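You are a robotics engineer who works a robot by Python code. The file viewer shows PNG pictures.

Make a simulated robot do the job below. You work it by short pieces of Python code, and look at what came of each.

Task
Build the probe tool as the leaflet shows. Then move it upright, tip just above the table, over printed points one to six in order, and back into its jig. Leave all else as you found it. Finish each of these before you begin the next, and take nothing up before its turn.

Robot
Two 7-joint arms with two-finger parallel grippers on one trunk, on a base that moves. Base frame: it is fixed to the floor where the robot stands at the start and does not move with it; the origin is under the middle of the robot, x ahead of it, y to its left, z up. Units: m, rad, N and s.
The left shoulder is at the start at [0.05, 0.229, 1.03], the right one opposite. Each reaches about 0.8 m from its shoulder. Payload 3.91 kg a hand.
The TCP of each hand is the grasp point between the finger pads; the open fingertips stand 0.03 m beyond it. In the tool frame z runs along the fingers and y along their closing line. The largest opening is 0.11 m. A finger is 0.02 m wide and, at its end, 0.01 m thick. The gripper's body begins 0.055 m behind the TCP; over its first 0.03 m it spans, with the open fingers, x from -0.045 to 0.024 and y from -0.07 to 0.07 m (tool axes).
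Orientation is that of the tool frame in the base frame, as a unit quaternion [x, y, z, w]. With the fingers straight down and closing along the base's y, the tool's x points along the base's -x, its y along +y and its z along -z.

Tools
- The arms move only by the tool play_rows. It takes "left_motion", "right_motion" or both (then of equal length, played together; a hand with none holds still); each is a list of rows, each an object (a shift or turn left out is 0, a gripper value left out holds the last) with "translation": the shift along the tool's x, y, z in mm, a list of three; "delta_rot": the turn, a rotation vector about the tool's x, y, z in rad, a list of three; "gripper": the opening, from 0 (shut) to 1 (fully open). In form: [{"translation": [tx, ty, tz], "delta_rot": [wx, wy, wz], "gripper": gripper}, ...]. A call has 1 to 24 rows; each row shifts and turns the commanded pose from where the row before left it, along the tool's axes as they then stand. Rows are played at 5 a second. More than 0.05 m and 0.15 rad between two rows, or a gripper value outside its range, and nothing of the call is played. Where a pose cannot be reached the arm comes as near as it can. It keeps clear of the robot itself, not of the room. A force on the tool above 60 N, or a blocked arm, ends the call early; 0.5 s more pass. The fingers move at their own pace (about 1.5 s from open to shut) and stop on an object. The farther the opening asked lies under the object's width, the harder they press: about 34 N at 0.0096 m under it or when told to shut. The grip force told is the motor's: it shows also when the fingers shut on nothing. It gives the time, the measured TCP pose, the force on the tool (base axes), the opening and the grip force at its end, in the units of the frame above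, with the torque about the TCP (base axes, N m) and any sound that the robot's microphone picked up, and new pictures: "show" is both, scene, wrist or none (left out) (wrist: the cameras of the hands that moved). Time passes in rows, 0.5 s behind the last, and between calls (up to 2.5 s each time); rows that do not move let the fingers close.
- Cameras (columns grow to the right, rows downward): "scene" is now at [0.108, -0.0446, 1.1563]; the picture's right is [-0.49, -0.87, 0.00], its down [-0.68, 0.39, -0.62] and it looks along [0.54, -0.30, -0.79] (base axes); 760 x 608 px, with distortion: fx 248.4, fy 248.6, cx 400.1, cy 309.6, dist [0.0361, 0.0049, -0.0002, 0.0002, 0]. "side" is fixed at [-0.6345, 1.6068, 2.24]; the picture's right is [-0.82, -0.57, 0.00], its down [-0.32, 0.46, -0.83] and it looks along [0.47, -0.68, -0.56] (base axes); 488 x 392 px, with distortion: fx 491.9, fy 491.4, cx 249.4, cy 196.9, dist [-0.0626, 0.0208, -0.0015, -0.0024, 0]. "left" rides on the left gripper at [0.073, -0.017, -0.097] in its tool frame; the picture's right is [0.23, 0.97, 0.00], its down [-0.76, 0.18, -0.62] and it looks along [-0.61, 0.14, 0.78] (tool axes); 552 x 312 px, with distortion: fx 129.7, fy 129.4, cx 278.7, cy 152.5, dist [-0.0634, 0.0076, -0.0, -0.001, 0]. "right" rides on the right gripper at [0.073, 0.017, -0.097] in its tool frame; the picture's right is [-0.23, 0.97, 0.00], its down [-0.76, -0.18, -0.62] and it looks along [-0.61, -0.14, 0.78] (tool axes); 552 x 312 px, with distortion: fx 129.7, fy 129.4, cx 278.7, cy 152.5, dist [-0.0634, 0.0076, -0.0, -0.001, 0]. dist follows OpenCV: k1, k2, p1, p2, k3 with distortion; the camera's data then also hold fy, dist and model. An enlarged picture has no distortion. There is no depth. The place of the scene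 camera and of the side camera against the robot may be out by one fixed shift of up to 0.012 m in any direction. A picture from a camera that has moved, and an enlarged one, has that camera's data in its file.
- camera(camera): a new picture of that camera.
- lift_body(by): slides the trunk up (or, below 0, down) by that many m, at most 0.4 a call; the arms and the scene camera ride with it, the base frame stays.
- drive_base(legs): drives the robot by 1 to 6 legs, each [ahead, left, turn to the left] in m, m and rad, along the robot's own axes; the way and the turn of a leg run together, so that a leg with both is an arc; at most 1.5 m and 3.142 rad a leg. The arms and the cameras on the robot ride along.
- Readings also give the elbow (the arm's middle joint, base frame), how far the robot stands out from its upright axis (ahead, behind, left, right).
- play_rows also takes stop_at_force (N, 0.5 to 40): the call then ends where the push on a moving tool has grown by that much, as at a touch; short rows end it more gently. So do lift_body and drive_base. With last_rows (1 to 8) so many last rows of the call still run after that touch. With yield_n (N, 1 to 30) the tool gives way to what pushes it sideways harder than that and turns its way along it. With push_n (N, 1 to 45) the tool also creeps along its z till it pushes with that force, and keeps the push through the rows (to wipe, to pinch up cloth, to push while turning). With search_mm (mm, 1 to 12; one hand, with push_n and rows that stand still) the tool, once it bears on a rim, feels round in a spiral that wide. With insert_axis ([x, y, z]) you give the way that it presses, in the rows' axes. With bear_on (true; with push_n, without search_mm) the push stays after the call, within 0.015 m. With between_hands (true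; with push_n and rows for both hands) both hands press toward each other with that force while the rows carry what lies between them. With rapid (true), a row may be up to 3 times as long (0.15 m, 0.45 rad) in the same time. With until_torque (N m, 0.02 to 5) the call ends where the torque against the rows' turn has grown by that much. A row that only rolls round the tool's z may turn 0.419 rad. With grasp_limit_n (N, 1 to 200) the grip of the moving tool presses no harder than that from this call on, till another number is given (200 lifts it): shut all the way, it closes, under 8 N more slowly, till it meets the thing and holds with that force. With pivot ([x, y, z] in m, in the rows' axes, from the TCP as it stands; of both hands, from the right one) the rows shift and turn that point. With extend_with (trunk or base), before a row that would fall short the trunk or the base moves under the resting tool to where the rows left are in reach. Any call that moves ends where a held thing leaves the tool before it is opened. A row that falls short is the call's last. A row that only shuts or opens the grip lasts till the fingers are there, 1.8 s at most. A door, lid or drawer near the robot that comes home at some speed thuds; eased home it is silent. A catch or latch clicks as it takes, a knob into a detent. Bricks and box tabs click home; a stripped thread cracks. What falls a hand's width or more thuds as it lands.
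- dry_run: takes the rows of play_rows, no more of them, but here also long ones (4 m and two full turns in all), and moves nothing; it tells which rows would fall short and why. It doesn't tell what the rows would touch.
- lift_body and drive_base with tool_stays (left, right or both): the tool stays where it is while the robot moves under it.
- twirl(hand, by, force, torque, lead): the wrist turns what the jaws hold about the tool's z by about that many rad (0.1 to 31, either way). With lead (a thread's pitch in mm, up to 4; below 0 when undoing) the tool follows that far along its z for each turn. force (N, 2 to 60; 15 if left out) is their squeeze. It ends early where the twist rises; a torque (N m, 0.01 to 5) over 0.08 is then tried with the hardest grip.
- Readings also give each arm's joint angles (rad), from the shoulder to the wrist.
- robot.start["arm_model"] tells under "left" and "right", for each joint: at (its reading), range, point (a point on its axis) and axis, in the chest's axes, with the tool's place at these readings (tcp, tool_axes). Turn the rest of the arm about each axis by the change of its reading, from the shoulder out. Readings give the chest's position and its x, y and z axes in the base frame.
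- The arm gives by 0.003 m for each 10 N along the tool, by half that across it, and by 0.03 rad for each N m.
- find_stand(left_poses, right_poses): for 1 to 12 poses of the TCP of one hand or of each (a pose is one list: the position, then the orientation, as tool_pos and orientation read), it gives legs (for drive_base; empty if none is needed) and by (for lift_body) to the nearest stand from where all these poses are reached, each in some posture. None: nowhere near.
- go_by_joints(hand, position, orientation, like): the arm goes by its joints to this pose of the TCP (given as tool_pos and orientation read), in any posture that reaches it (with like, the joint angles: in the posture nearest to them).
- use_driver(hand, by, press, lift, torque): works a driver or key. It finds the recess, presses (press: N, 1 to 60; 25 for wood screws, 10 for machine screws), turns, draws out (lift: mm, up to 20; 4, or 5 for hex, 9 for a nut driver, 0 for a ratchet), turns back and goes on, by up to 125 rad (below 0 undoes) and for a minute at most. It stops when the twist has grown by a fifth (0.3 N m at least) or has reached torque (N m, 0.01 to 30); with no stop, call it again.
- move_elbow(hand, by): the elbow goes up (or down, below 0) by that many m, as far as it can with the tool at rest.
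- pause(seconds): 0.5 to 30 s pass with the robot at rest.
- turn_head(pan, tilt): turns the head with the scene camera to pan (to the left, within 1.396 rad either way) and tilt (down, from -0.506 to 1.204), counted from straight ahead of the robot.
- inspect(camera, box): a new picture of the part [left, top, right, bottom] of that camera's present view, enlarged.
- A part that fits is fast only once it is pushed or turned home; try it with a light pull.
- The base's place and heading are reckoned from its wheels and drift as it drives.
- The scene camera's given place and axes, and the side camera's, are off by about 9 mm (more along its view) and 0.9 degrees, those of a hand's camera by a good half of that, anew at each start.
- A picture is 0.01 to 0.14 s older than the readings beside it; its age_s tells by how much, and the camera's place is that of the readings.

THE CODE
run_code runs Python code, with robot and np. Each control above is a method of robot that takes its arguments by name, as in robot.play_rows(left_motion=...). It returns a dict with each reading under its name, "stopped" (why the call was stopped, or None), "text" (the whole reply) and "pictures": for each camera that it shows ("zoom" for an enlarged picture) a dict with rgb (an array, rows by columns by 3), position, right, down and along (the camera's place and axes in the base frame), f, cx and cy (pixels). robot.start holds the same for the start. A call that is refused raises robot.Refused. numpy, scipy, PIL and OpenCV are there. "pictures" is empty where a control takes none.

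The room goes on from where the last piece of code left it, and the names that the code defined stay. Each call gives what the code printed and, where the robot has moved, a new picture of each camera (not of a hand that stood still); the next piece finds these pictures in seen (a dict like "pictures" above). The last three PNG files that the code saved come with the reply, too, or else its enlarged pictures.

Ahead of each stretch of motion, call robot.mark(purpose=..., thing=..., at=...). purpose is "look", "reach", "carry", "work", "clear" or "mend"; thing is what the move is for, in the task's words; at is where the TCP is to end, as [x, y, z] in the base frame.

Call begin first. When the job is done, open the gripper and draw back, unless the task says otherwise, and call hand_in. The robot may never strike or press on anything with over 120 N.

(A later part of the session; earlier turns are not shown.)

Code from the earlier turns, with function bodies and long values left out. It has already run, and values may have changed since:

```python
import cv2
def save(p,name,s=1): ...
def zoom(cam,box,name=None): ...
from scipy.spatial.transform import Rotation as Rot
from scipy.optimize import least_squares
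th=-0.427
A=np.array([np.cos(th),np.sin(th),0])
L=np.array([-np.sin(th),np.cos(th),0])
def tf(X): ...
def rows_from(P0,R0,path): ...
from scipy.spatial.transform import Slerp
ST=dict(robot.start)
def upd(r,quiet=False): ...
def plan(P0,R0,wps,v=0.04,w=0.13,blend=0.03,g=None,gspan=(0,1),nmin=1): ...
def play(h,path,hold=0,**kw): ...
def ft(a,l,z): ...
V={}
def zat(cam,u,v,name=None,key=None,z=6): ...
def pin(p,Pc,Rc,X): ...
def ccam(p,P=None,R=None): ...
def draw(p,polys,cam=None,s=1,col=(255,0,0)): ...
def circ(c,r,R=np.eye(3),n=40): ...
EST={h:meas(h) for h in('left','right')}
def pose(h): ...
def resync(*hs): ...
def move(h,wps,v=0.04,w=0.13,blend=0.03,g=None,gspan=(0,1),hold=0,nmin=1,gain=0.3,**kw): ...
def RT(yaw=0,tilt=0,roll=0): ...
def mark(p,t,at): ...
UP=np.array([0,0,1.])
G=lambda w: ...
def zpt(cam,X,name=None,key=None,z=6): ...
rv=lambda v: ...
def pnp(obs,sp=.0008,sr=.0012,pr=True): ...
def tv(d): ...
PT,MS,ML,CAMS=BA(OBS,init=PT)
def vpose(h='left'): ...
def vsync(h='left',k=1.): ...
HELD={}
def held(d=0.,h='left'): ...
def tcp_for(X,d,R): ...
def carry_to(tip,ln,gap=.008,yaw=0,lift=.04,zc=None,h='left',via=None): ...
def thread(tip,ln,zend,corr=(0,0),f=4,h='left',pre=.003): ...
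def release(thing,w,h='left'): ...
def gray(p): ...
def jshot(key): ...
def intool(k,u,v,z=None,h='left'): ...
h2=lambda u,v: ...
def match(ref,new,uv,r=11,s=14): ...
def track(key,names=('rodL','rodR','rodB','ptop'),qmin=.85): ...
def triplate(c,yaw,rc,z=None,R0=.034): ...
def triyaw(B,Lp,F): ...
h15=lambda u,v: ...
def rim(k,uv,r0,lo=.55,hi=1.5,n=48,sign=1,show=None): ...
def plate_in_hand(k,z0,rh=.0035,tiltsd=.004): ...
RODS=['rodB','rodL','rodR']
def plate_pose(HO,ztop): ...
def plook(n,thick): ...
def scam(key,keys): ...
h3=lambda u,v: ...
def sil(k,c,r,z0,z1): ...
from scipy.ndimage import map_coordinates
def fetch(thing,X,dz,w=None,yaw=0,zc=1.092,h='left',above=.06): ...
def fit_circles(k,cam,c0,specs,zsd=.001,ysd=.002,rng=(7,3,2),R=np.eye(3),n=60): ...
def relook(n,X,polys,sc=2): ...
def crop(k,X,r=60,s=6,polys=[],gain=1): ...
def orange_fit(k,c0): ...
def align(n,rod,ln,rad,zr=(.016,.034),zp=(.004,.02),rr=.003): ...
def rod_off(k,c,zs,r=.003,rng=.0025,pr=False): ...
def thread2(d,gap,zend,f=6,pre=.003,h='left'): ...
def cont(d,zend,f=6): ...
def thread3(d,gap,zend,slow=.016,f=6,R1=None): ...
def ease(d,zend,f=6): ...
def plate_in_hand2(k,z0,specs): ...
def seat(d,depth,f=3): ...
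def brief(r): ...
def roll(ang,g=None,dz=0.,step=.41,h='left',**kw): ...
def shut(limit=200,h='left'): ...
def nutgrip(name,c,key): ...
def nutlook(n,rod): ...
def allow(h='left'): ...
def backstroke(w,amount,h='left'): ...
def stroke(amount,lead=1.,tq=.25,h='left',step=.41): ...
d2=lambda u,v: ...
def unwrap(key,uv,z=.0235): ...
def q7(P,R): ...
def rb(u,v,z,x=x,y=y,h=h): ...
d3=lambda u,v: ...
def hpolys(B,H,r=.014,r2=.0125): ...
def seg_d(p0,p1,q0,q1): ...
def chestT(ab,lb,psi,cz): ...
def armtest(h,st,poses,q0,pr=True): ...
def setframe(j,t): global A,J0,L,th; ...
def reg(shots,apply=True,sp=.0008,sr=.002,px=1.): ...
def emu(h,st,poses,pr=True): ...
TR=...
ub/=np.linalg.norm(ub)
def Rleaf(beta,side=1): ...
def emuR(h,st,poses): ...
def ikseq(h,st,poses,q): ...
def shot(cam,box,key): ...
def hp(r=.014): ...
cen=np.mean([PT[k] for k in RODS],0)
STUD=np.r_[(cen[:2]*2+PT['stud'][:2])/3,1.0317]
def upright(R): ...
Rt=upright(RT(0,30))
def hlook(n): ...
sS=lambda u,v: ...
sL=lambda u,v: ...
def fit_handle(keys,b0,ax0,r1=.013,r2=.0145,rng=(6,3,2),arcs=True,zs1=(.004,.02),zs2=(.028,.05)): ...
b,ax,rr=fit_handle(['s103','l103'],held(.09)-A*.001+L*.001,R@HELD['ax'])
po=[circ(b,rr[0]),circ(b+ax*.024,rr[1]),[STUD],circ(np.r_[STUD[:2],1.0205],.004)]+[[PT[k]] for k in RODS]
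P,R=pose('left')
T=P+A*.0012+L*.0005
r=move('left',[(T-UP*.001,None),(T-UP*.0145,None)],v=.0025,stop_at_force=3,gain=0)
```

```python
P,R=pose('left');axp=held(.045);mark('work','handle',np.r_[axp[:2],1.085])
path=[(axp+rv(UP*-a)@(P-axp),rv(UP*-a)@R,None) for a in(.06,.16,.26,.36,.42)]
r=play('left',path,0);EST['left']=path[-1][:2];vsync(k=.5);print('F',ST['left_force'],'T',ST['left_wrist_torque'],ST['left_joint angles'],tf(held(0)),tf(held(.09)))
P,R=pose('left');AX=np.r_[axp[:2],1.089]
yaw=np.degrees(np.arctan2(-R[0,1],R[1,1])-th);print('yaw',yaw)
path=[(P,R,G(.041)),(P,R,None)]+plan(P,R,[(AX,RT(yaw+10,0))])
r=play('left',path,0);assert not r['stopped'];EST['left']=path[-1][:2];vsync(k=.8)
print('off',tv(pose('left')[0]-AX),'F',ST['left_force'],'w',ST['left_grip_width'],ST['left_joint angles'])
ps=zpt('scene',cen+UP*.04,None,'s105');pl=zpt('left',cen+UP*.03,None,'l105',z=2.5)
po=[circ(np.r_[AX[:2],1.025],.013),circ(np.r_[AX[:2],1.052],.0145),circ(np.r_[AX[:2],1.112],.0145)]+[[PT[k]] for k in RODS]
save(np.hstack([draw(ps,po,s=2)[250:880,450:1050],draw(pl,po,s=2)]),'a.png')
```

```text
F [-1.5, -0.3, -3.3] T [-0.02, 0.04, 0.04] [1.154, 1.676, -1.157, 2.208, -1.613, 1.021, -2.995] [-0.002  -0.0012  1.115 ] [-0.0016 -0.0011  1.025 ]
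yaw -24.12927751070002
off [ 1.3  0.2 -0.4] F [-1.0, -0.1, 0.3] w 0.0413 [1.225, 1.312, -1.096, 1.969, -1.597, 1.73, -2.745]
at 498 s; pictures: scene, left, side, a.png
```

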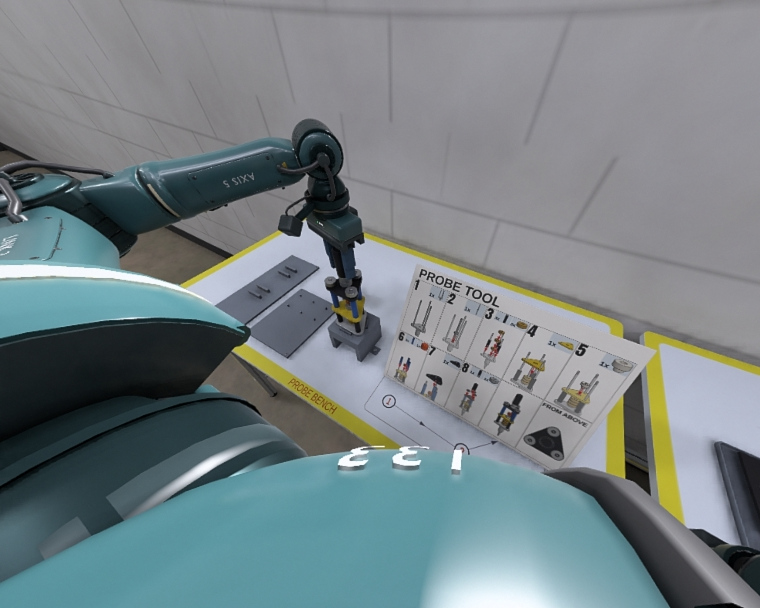

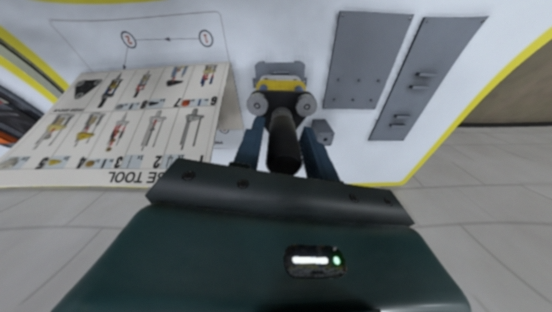

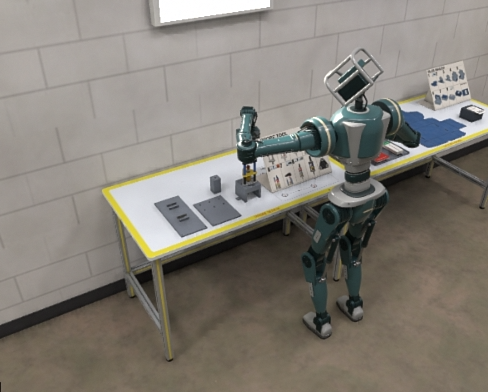

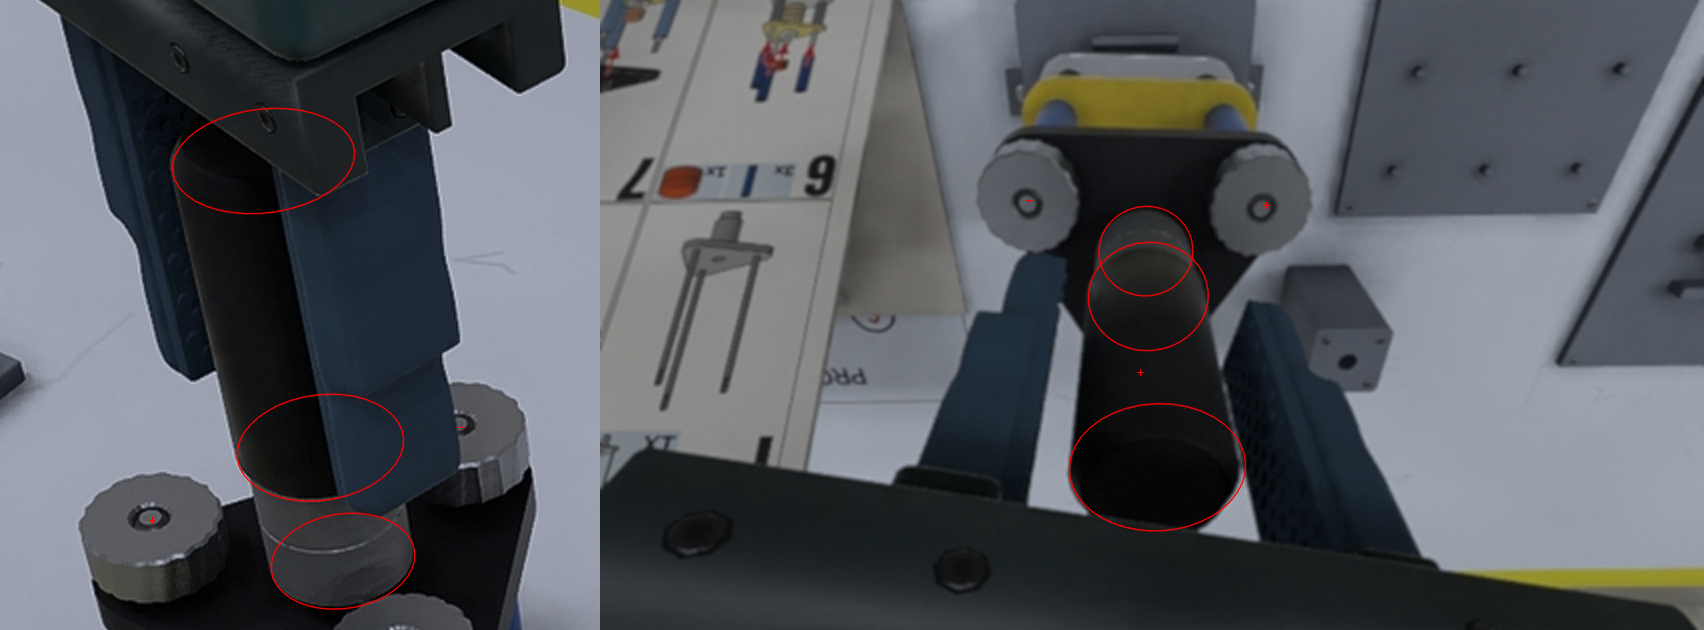

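```python
P,R=pose('left');d=R.T@((AX+A*.0003-P)*[1,1,0])*1000
amount=allow()[1];n=int(np.ceil(amount/.41));z={'translation':[0,0,0]}
rows=[dict(translation=[float(x) for x in d],delta_rot=[0,0,-.14])]+[dict(z,delta_rot=[0,0,-(amount-.14)/n]) for _ in range(n)]+[dict(z),dict(z,gripper=0.)]
r=upd(robot.play_rows(left_motion=rows));resync('left');assert not r['stopped']
print('pos',tf(pose('left')[0]),'F',ST['left_force'],'T',ST['left_wrist_torque'],'w',ST['left_grip_width'],ST['left_joint angles'])
r,a=stroke(allow()[0],lead=1.25,tq=.3);tot=a
ps=zpt('scene',cen+UP*.02,'a.png','s106')
```

```text
pos [-0.0028 -0.0011  1.089 ] F [1.8, 0.8, -0.4] T [-0.01, 0.0, 0.04] w 0.0284 [1.208, 1.309, -1.073, 1.976, -1.604, 1.742, 2.756]
roll 5.61 pos [-0.0024 -0.0012  1.0887] j7 -2.855 F [1.1, -0.2, 3.2] T [0.0, -0.06, 0.04] w 0.0284 gf 33.9 t 505.7 []
at 506 s; pictures: scene, left, side, a.png
```

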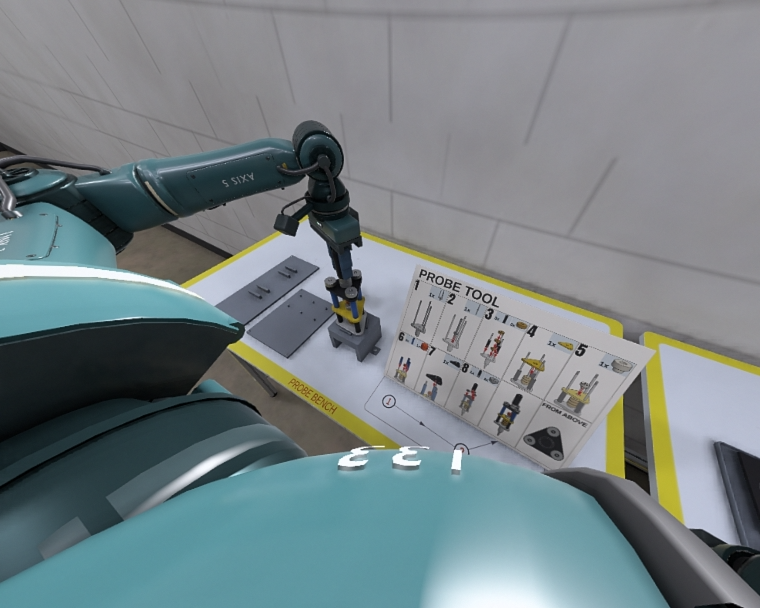

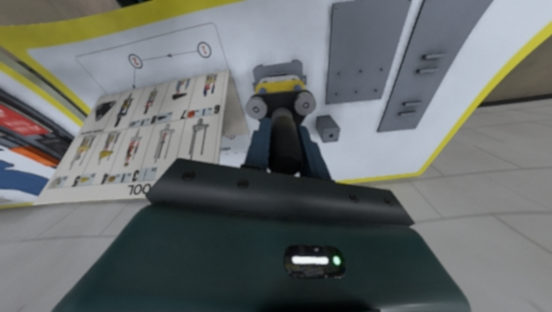

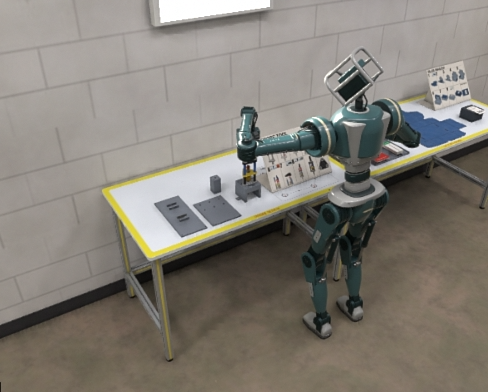

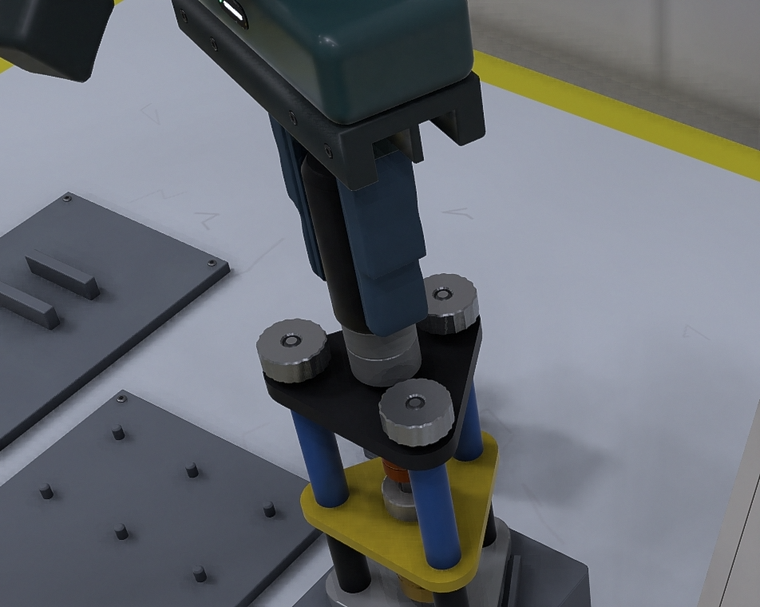

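```python
for i in range(5):
    backstroke(.036,allow()[1]); r,a=stroke(allow()[0],lead=1.25,tq=.3); tot+=a
    print('total',round(tot,1),'stopped',r['stopped'])
    if r['stopped']: break
ps=zpt('scene',cen+UP*.0,None,'s107');save(cv2.resize(ps['rgb'],None,fx=2,fy=2),'a.png')
```

```text
back: w 0.0285 F [1.1, 1.0, -0.1] j7 2.754
roll 5.6 pos [-0.0022 -0.0009  1.0874] j7 -2.852 F [0.3, -2.7, -0.4] T [-0.07, 0.01, 0.02] w 0.0284 gf 33.8 t 513.2 []
total 11.2 stopped None
back: w 0.028 F [2.5, 0.1, 0.2] j7 2.754
roll 5.6 pos [-0.0019 -0.0001  1.0858] j7 -2.852 F [1.5, -0.3, 0.5] T [0.0, -0.03, -0.03] w 0.0279 gf 34.3 t 520.7 []
total 16.8 stopped None
back: w 0.0279 F [1.1, -1.1, -0.1] j7 2.749
roll 5.6 pos [-0.0027 -0.0011  1.0839] j7 -2.848 F [1.0, -1.5, 0.3] T [0.08, 0.0, 0.03] w 0.0279 gf 34.3 t 528.3 []
total 22.4 stopped None
back: w 0.0283 F [1.3, 1.0, 0.2] j7 2.747
STOPPED: stopped in row 8 (left hand): the torque grew by the amount asked; the commanded pose is now the measured one
roll 5.6 pos [-0.0042 -0.0007  1.0838] j7 0.382 F [-0.6, 0.9, 0.0] T [0.03, 0.27, -0.2] w 0.0282 gf 34.3 t 534.4 []
total 24.8 stopped stopped in row 8 (left hand): the torque grew by the amount asked; the commanded pose is now the measured one
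at 534 s; pictures: scene, left, side, a.png
```

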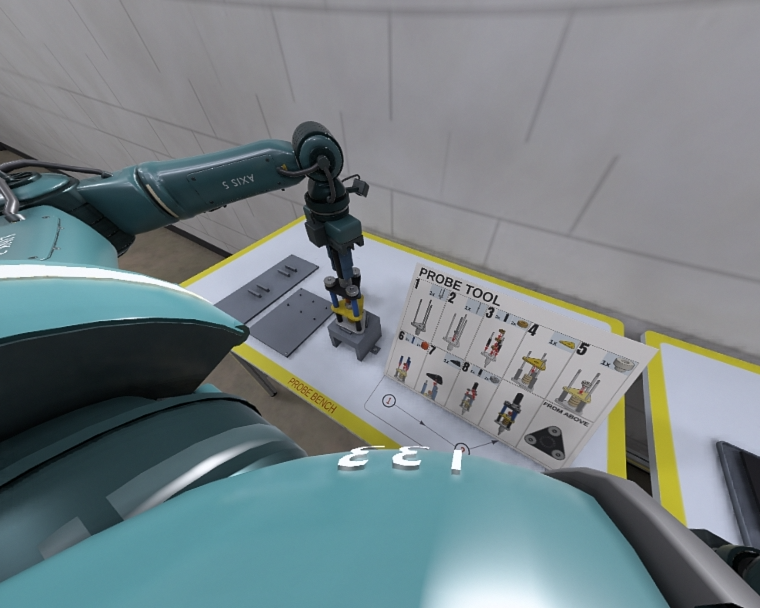

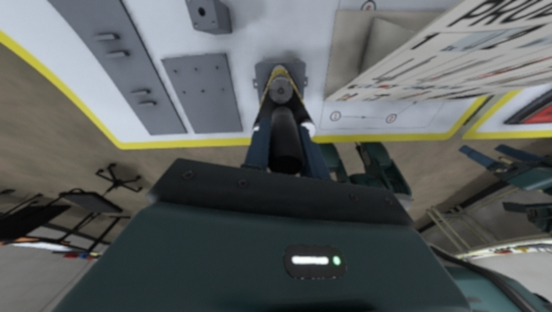

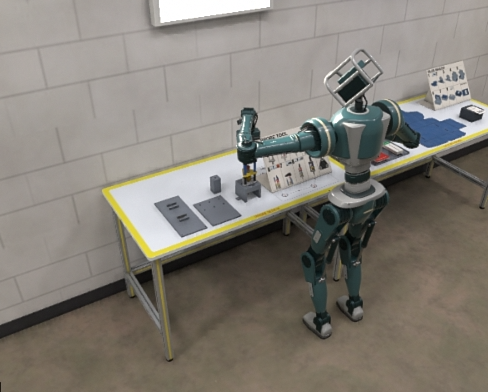

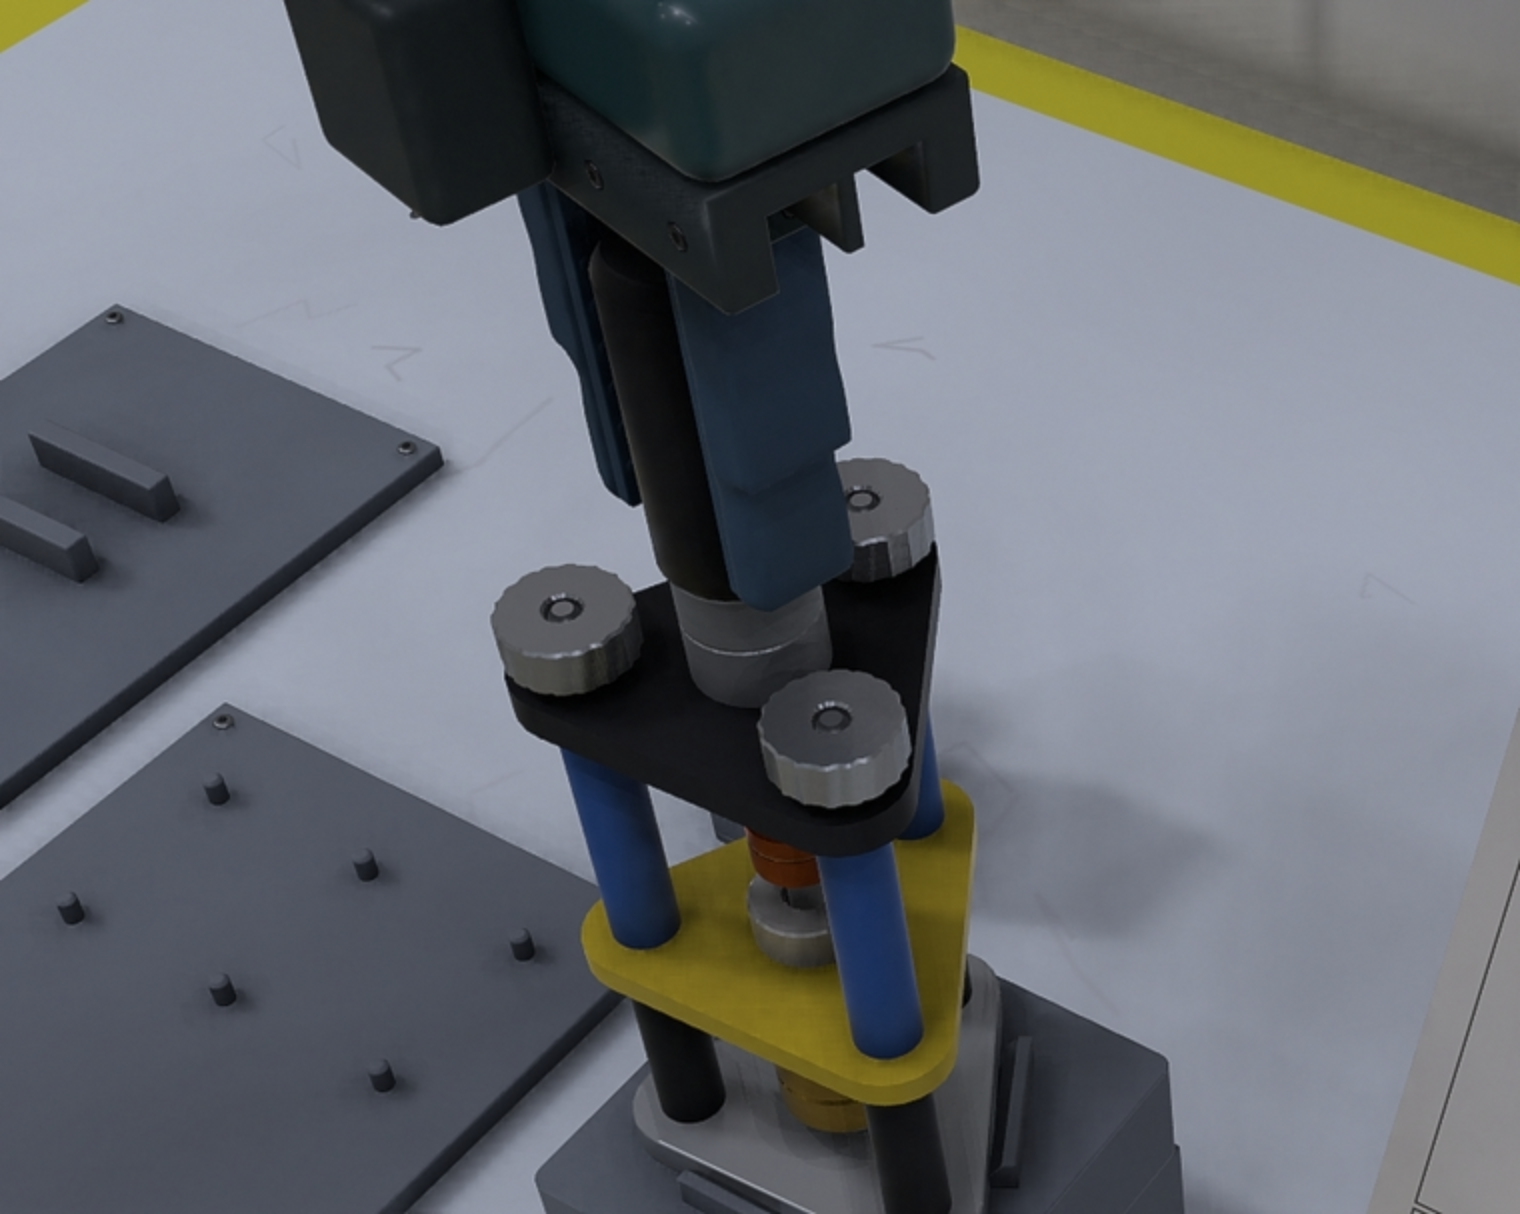

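```python
r=roll(.5,step=.05,until_torque=.65)
a=zat('left',385,55,None,'l108a',z=3);b=zat('left',281,90,None,'l108b',z=5)
save(np.vstack([cv2.resize(x['rgb'],None,fx=2,fy=2) for x in(a,b)]),'a.png')
ps=zpt('scene',cen-UP*.06,None,'s108');save(cv2.resize(ps['rgb'],None,fx=2,fy=2),'b.png')
```

```text
roll 0.5 pos [-0.0026  0.0002  1.0833] j7 -0.103 F [1.4, 1.4, 0.6] T [-0.11, 0.12, 0.51] w 0.0283 gf 33.9 t 537.9 []
at 538 s; pictures: scene, left, side, a.png, b.png
```

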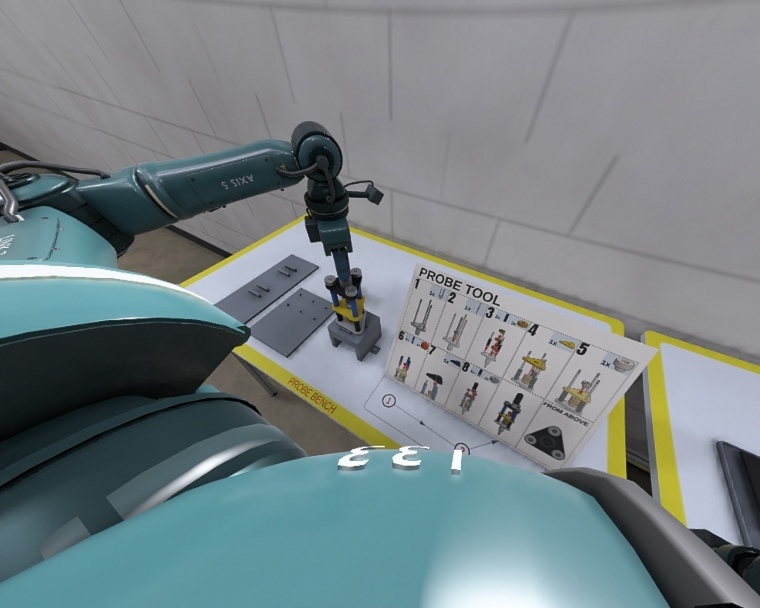

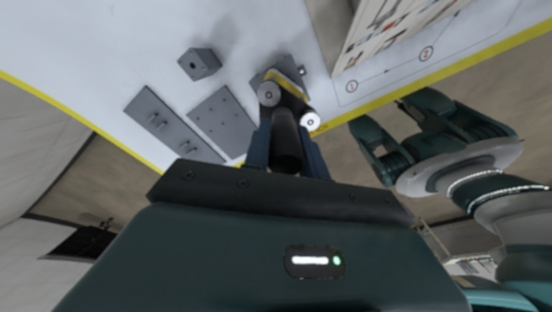

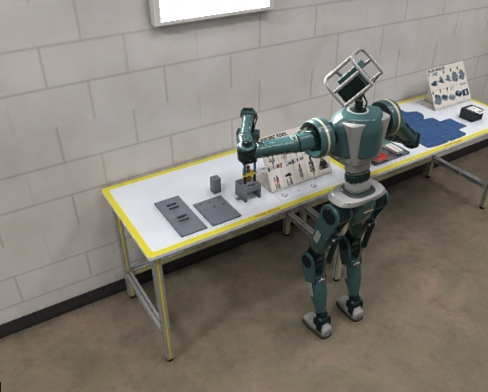

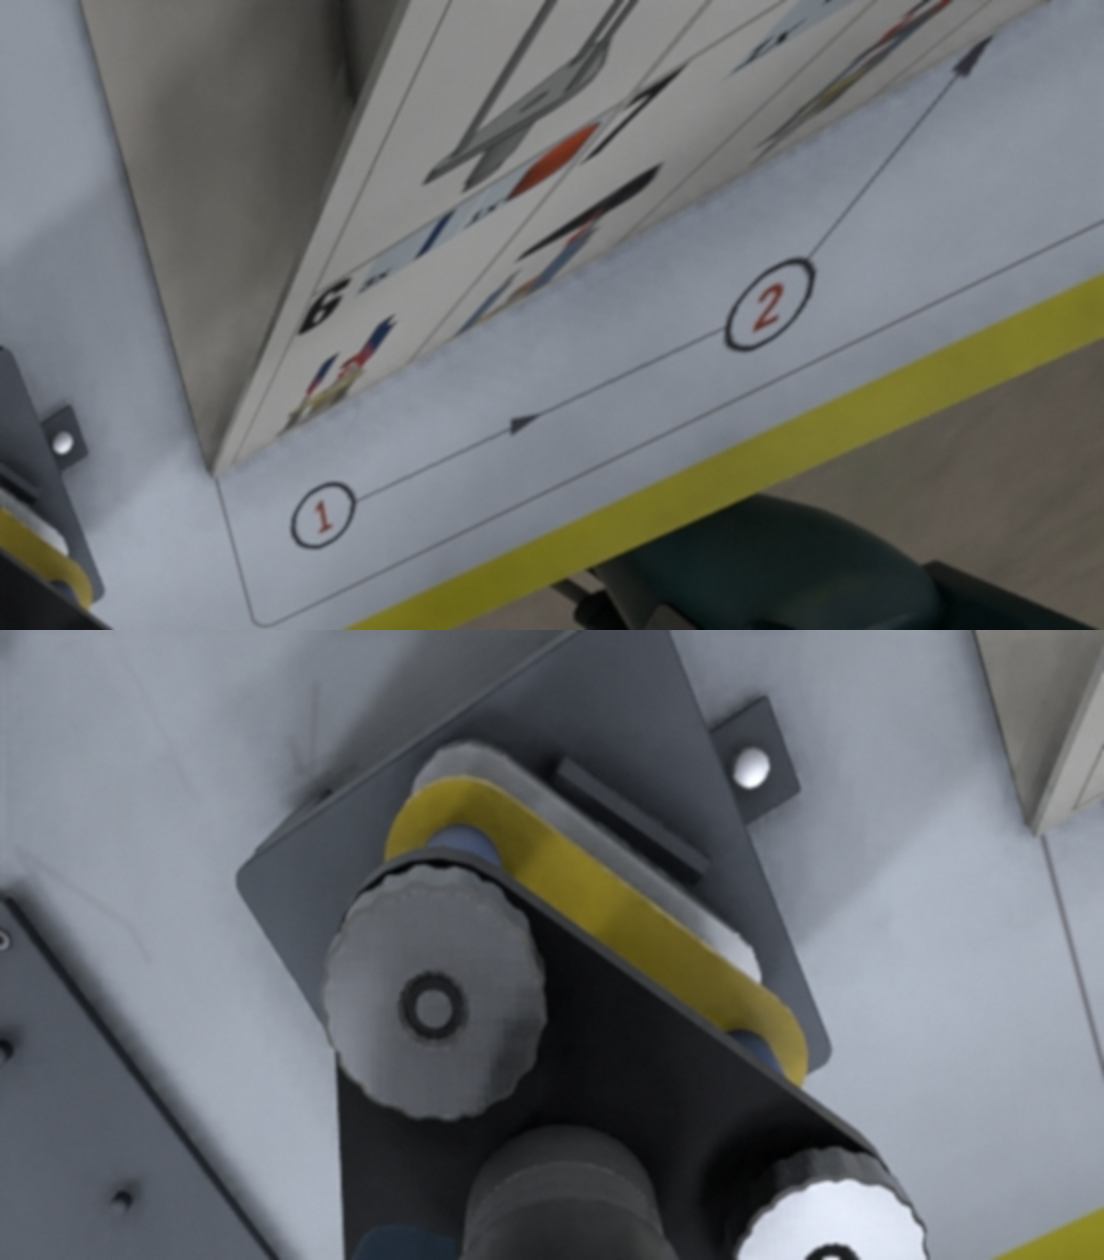

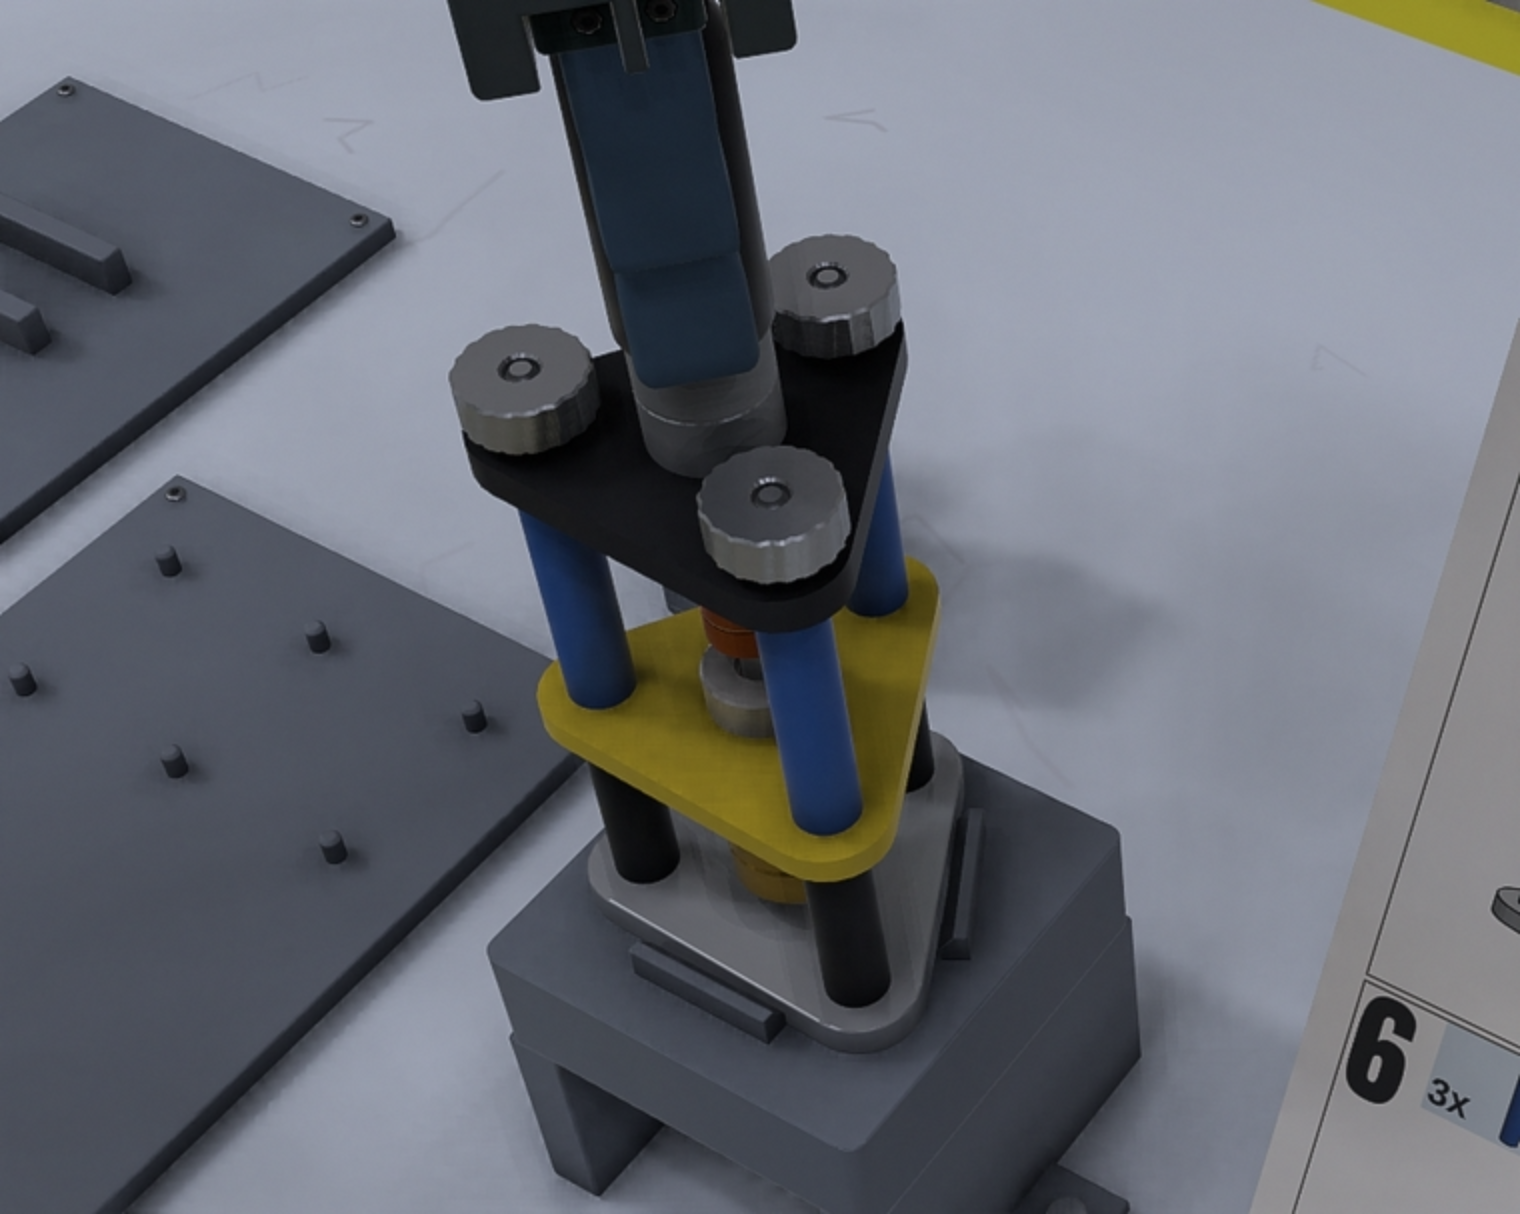

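```python
a=zat('right',40,265,None,'r109a',z=4);b=zat('left',340,20,None,'l109',z=4)
save(np.vstack([cv2.resize(x['rgb'],None,fx=2,fy=2) for x in(a,b)]),'a.png')
c=zoom('side',[410,50,488,120]);d=zoom('side',[245,120,335,200])
save(np.hstack([cv2.resize(c['rgb'],(800,718)),cv2.resize(d['rgb'],(808,718))]),'b.png')
old=[k for k in V if V[k]['cam']=='left']
res=[]
for k in old:
    Pc,Rc=ccam(V[k]);X=tf(Pc)
    c_=(ft(.08,-.3,.9)-Pc)@Rc
    if c_[2]>0:
        uv=pin(V[k],Pc,Rc,ft(.08,-.3,.9))[0]
        if 0<uv[0]<552 and 0<uv[1]<312: res.append((k,X.round(2),uv.round()))
print(res)
```

```text
[]
at 538 s; pictures: a.png, b.png
```

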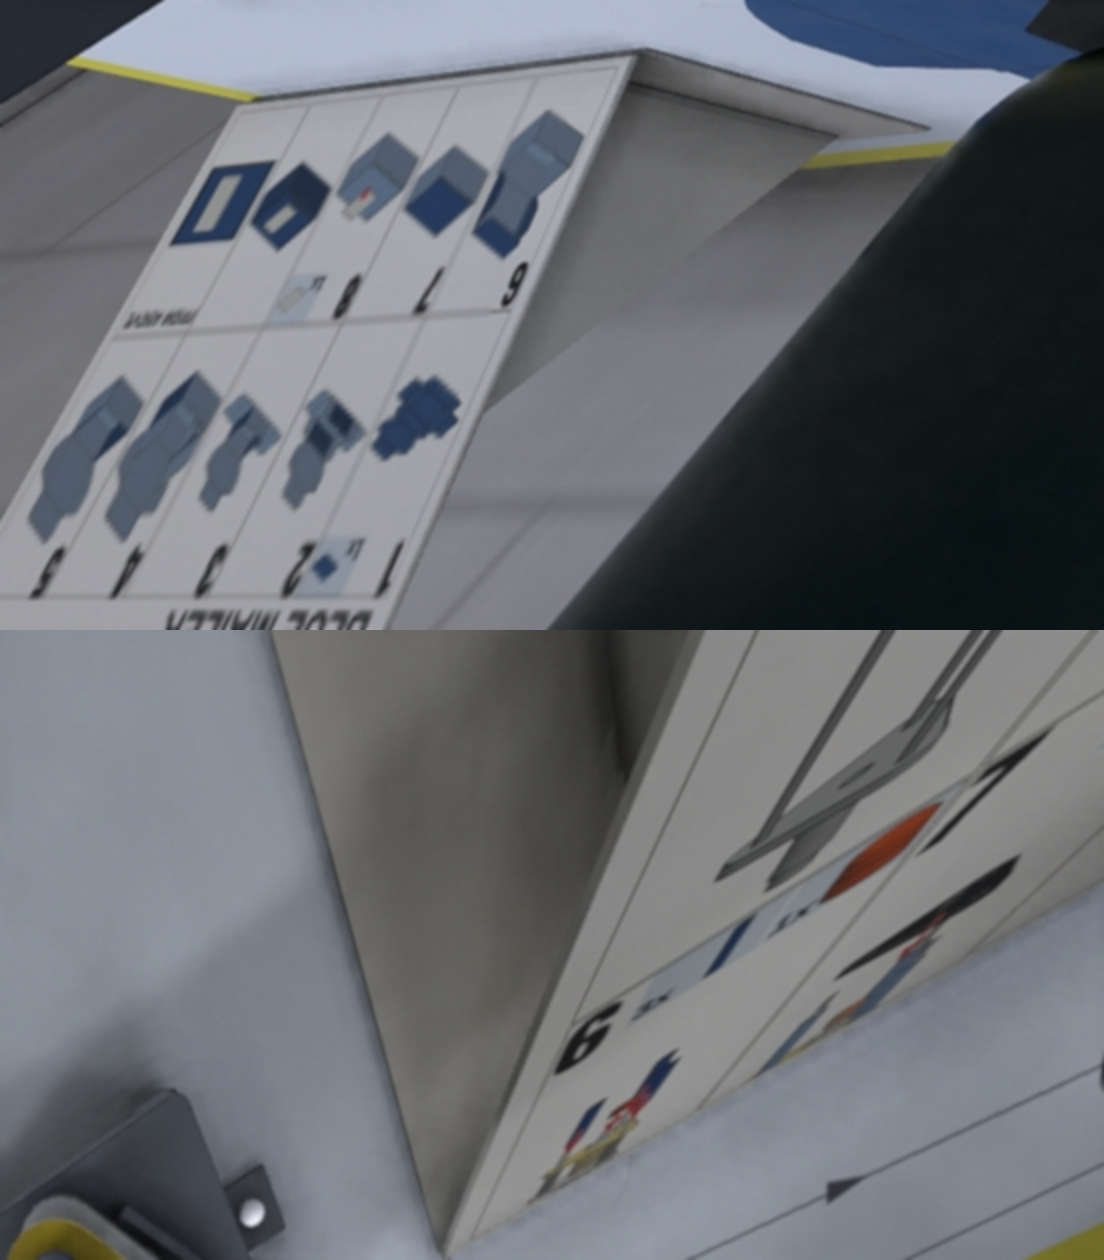

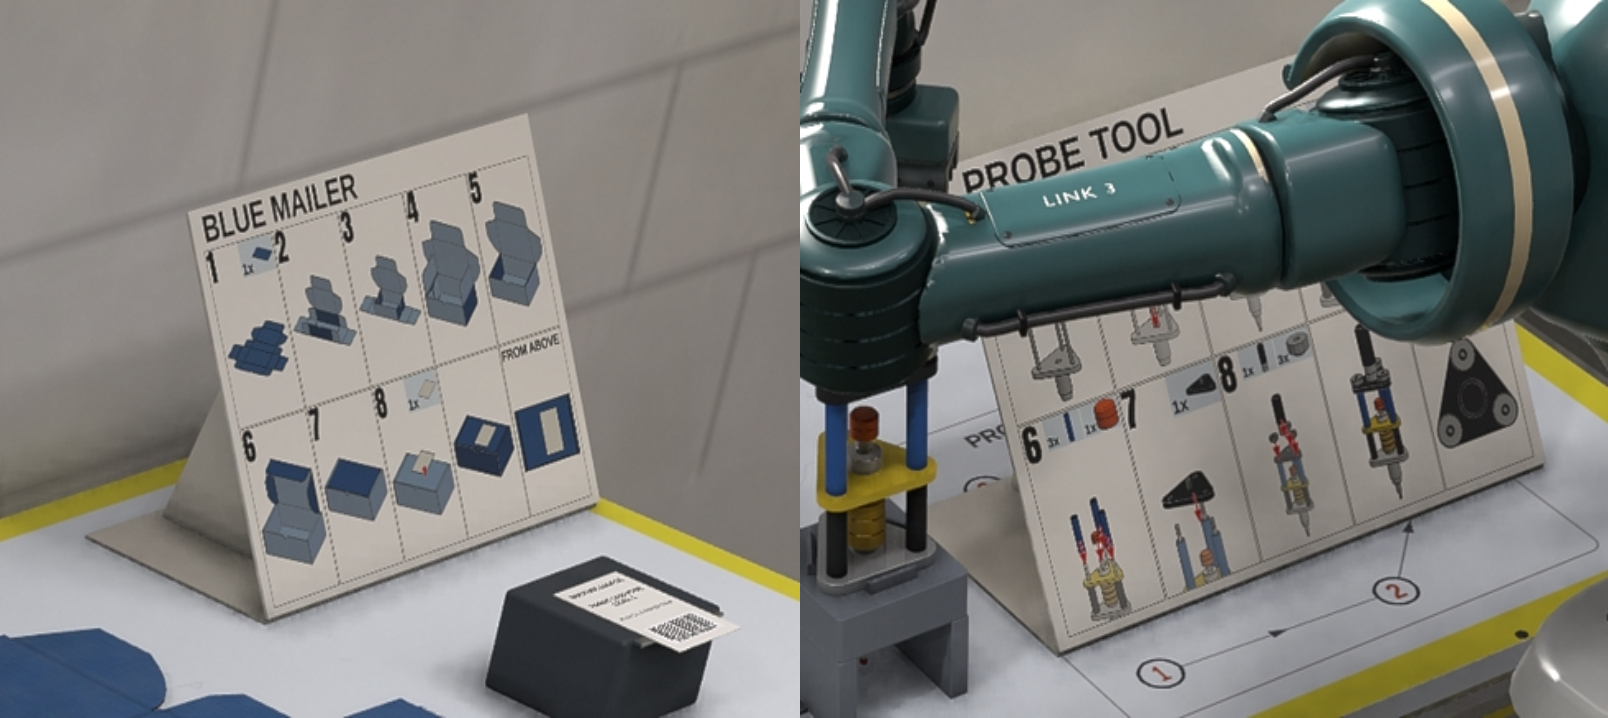

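```python
def MT(): return np.c_[A,L,UP]
a=shot('scene',[560,300,686,401],'s110a');b=shot('scene',[380,230,506,331],'s110b');c=shot('scene',[470,390,596,491],'s110c')
po=[[PT['leafTL'],PT['leafTR'],PT['leafBR'],PT['leafBL'],PT['leafTL']],circ(PT['p2'],.015)]
save(np.hstack([draw(x,po) for x in(b,a,c)]),'a.png')
beta=22;RL=MT()@Rleaf(beta,1);U=MT()@ub
GL=ft(.0988,-.339,1.0628)-U*.008
Rpark=rv(UP*np.radians(-35))@RL;Ppark=ft(.02,-.88,GL[2]+.10)
P,R=pose('right');print(tf(P))
Rm=Slerp([0,1],Rot.from_matrix(np.array([R,RL])))([.25,.7]).as_matrix()
wps=[(ft(-.05,-.63,1.06),Rm[0]),(ft(.07,-.52,1.15),Rm[1]),(GL+U*.065-L*.015,RL),(GL,RL),(GL+UP*.08,RL),(ft(.08,-.6,GL[2]+.10),rv(UP*np.radians(-15))@RL),(Ppark,Rpark)]
print(robot.dry_run(right_motion=rows_from(P,R,[(p,r,None) for p,r in wps]))['text'])
st=(*tf(np.r_[ST['robot x, y, heading'][:2],0])[:2],np.degrees(ST['robot x, y, heading'][2]-th),ST['chest position'][2]);print(st)
q=ikseq('right',st,[(tf(p),MT().T@r) for p,r in wps],ST['right_joint angles'])
P,R=pose('left');print('yaw',np.degrees(np.arctan2(-R[0,1],R[1,1])-th))
for yaw in(138,120,170):
    print(yaw,robot.dry_run(left_motion=rows_from(P,R,[(ft(*p),RT(yaw),None) for p,y,t in TR[1:]]))['text'])
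```

```text
[-0.1549 -0.5981  0.9368]
every row is in reach
(np.float64(-0.3956775134436674), np.float64(-0.3622268786596667), np.float64(0.10305390883540405), 1.2525)
     ep 0.0000 er 0.000 d 0.313 margin 0.01 [ 0.52  0.97 -0.32  2.2   1.45 -2.    0.53] elb [-0.24 -0.84  1.11]
     ep 0.0000 er 0.000 d 0.470 margin 0.01 [ 1.24  0.6  -0.82  1.52  1.74 -2.   -0.05] elb [-0.09 -0.75  1.18]
     ep 0.0000 er 0.000 d 0.581 margin 0.07 [ 1.37  0.02 -0.96  0.76  1.64 -1.94 -0.66] elb [-0.04 -0.58  1.2 ]
     ep 0.0000 er 0.000 d 0.557 margin 0.17 [ 1.22  0.08 -0.99  0.98  1.61 -1.84 -0.57] elb [-0.05 -0.59  1.15]
     ep 0.0000 er 0.000 d 0.556 margin 0.07 [ 1.34  0.07 -0.93  0.99  1.69 -1.94 -0.47] elb [-0.04 -0.59  1.19]
     ep 0.0000 er 0.000 d 0.504 margin 0.01 [ 1.29  0.77 -0.91  1.34  1.94 -2.   -0.49] elb [-0.12 -0.79  1.2 ]
     ep 0.0000 er 0.000 d 0.566 margin 0.01 [ 1.83  1.23 -1.76  0.91  2.17 -2.   -1.04] elb [-0.23 -0.87  1.28]
yaw 137.42391395324543
138 every row is in reach
120 every row is in reach
170 every row is in reach
at 538 s; pictures: scene, side
```

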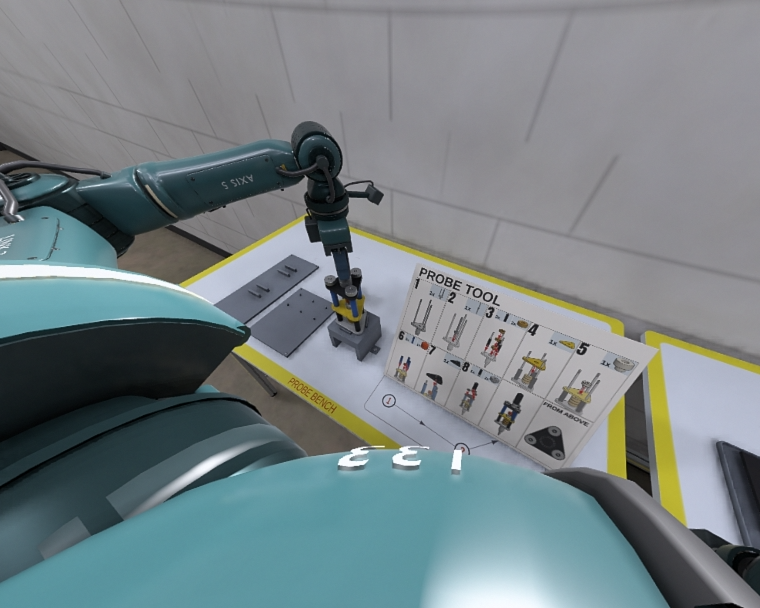

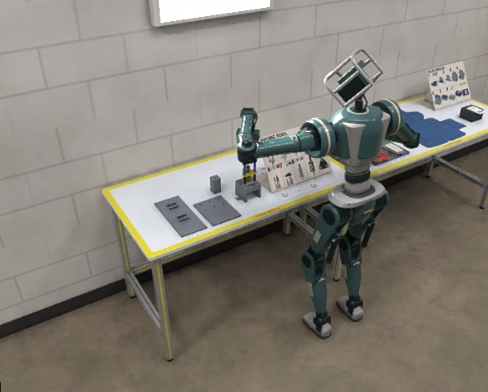

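```python
P,R=pose('left');mark('clear','handle',P)
r=move('left',[(P,None)],g=G(.044),gain=0,hold=1);vsync('left',.8)
beta=26;RL=MT()@Rleaf(beta,1)
mark('reach','leaflet',GL)
resync('right');P,R=pose('right')
Rm=Slerp([0,1],Rot.from_matrix(np.array([R,RL])))([.2,.65]).as_matrix()
wps=[(ft(-.05,-.63,1.05),Rm[0]),(ft(.065,-.52,1.145),Rm[1]),(GL+U*.062-L*.02,RL)]
path=plan(P,R,wps,blend=.05);print(len(path),robot.dry_run(right_motion=rows_from(P,R,path)[:24])['text'])
r=move('right',wps,blend=.05,g=G(.04),gspan=(.15,1),gain=0);assert not r['stopped'];vsync('right',.8)
print('elbow',tf(ST['right_elbow']),ST['right_joint angles'],'chest',ST['chest position'])
po=[[PT['leafTL'],PT['leafTR'],PT['leafBR'],PT['leafBL'],PT['leafTL']],[GL],[pose('right')[0]]]
a=zpt('scene',GL+UP*.02,None,'s111',z=4);b=zpt('right',GL,None,'r111',z=2.5)
save(np.hstack([draw(a,po),cv2.resize(draw(b,po[1:]+[[ft(.0975,l,1.0636) for l in np.linspace(-.4,-.123,9)]],s=2),(1064,607))[:a['rgb'].shape[0]]]) if a['rgb'].shape[0]==607 else draw(a,po,s=2),'a.png')
save(draw(b,po[1:]+[[ft(.0975,l,1.0636) for l in np.linspace(-.4,-.123,9)]],s=2),'b.png')
```

```text
left at [-0.0026  0.      1.0832] err mm [-0.1 -0.1 -0.1] rot [-0.002  0.001 -0.017] F [-0.8, -0.3, -0.8] w 0.0439 gf 0.0 t 538.7 left_mean force: [-0.17, 0.08, 0.12] right_mean force: [-0.27, -0.06, -0.01]
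16 every row is in reach
right at [ 0.1242 -0.3584  1.1074] err mm [-1.5  0.6 -2.2] rot [0.001 0.007 0.003] F [-0.6, 0.3, -0.7] w 0.0405 gf 0.1 t 542.3
elbow [-0.0434 -0.5968  1.2061] [1.379, 0.058, -1.042, 0.764, 1.752, -1.859, -0.679] chest [0.0763, -0.3602, 1.2544]
at 542 s; pictures: scene, right, left, side, a.png, b.png
```

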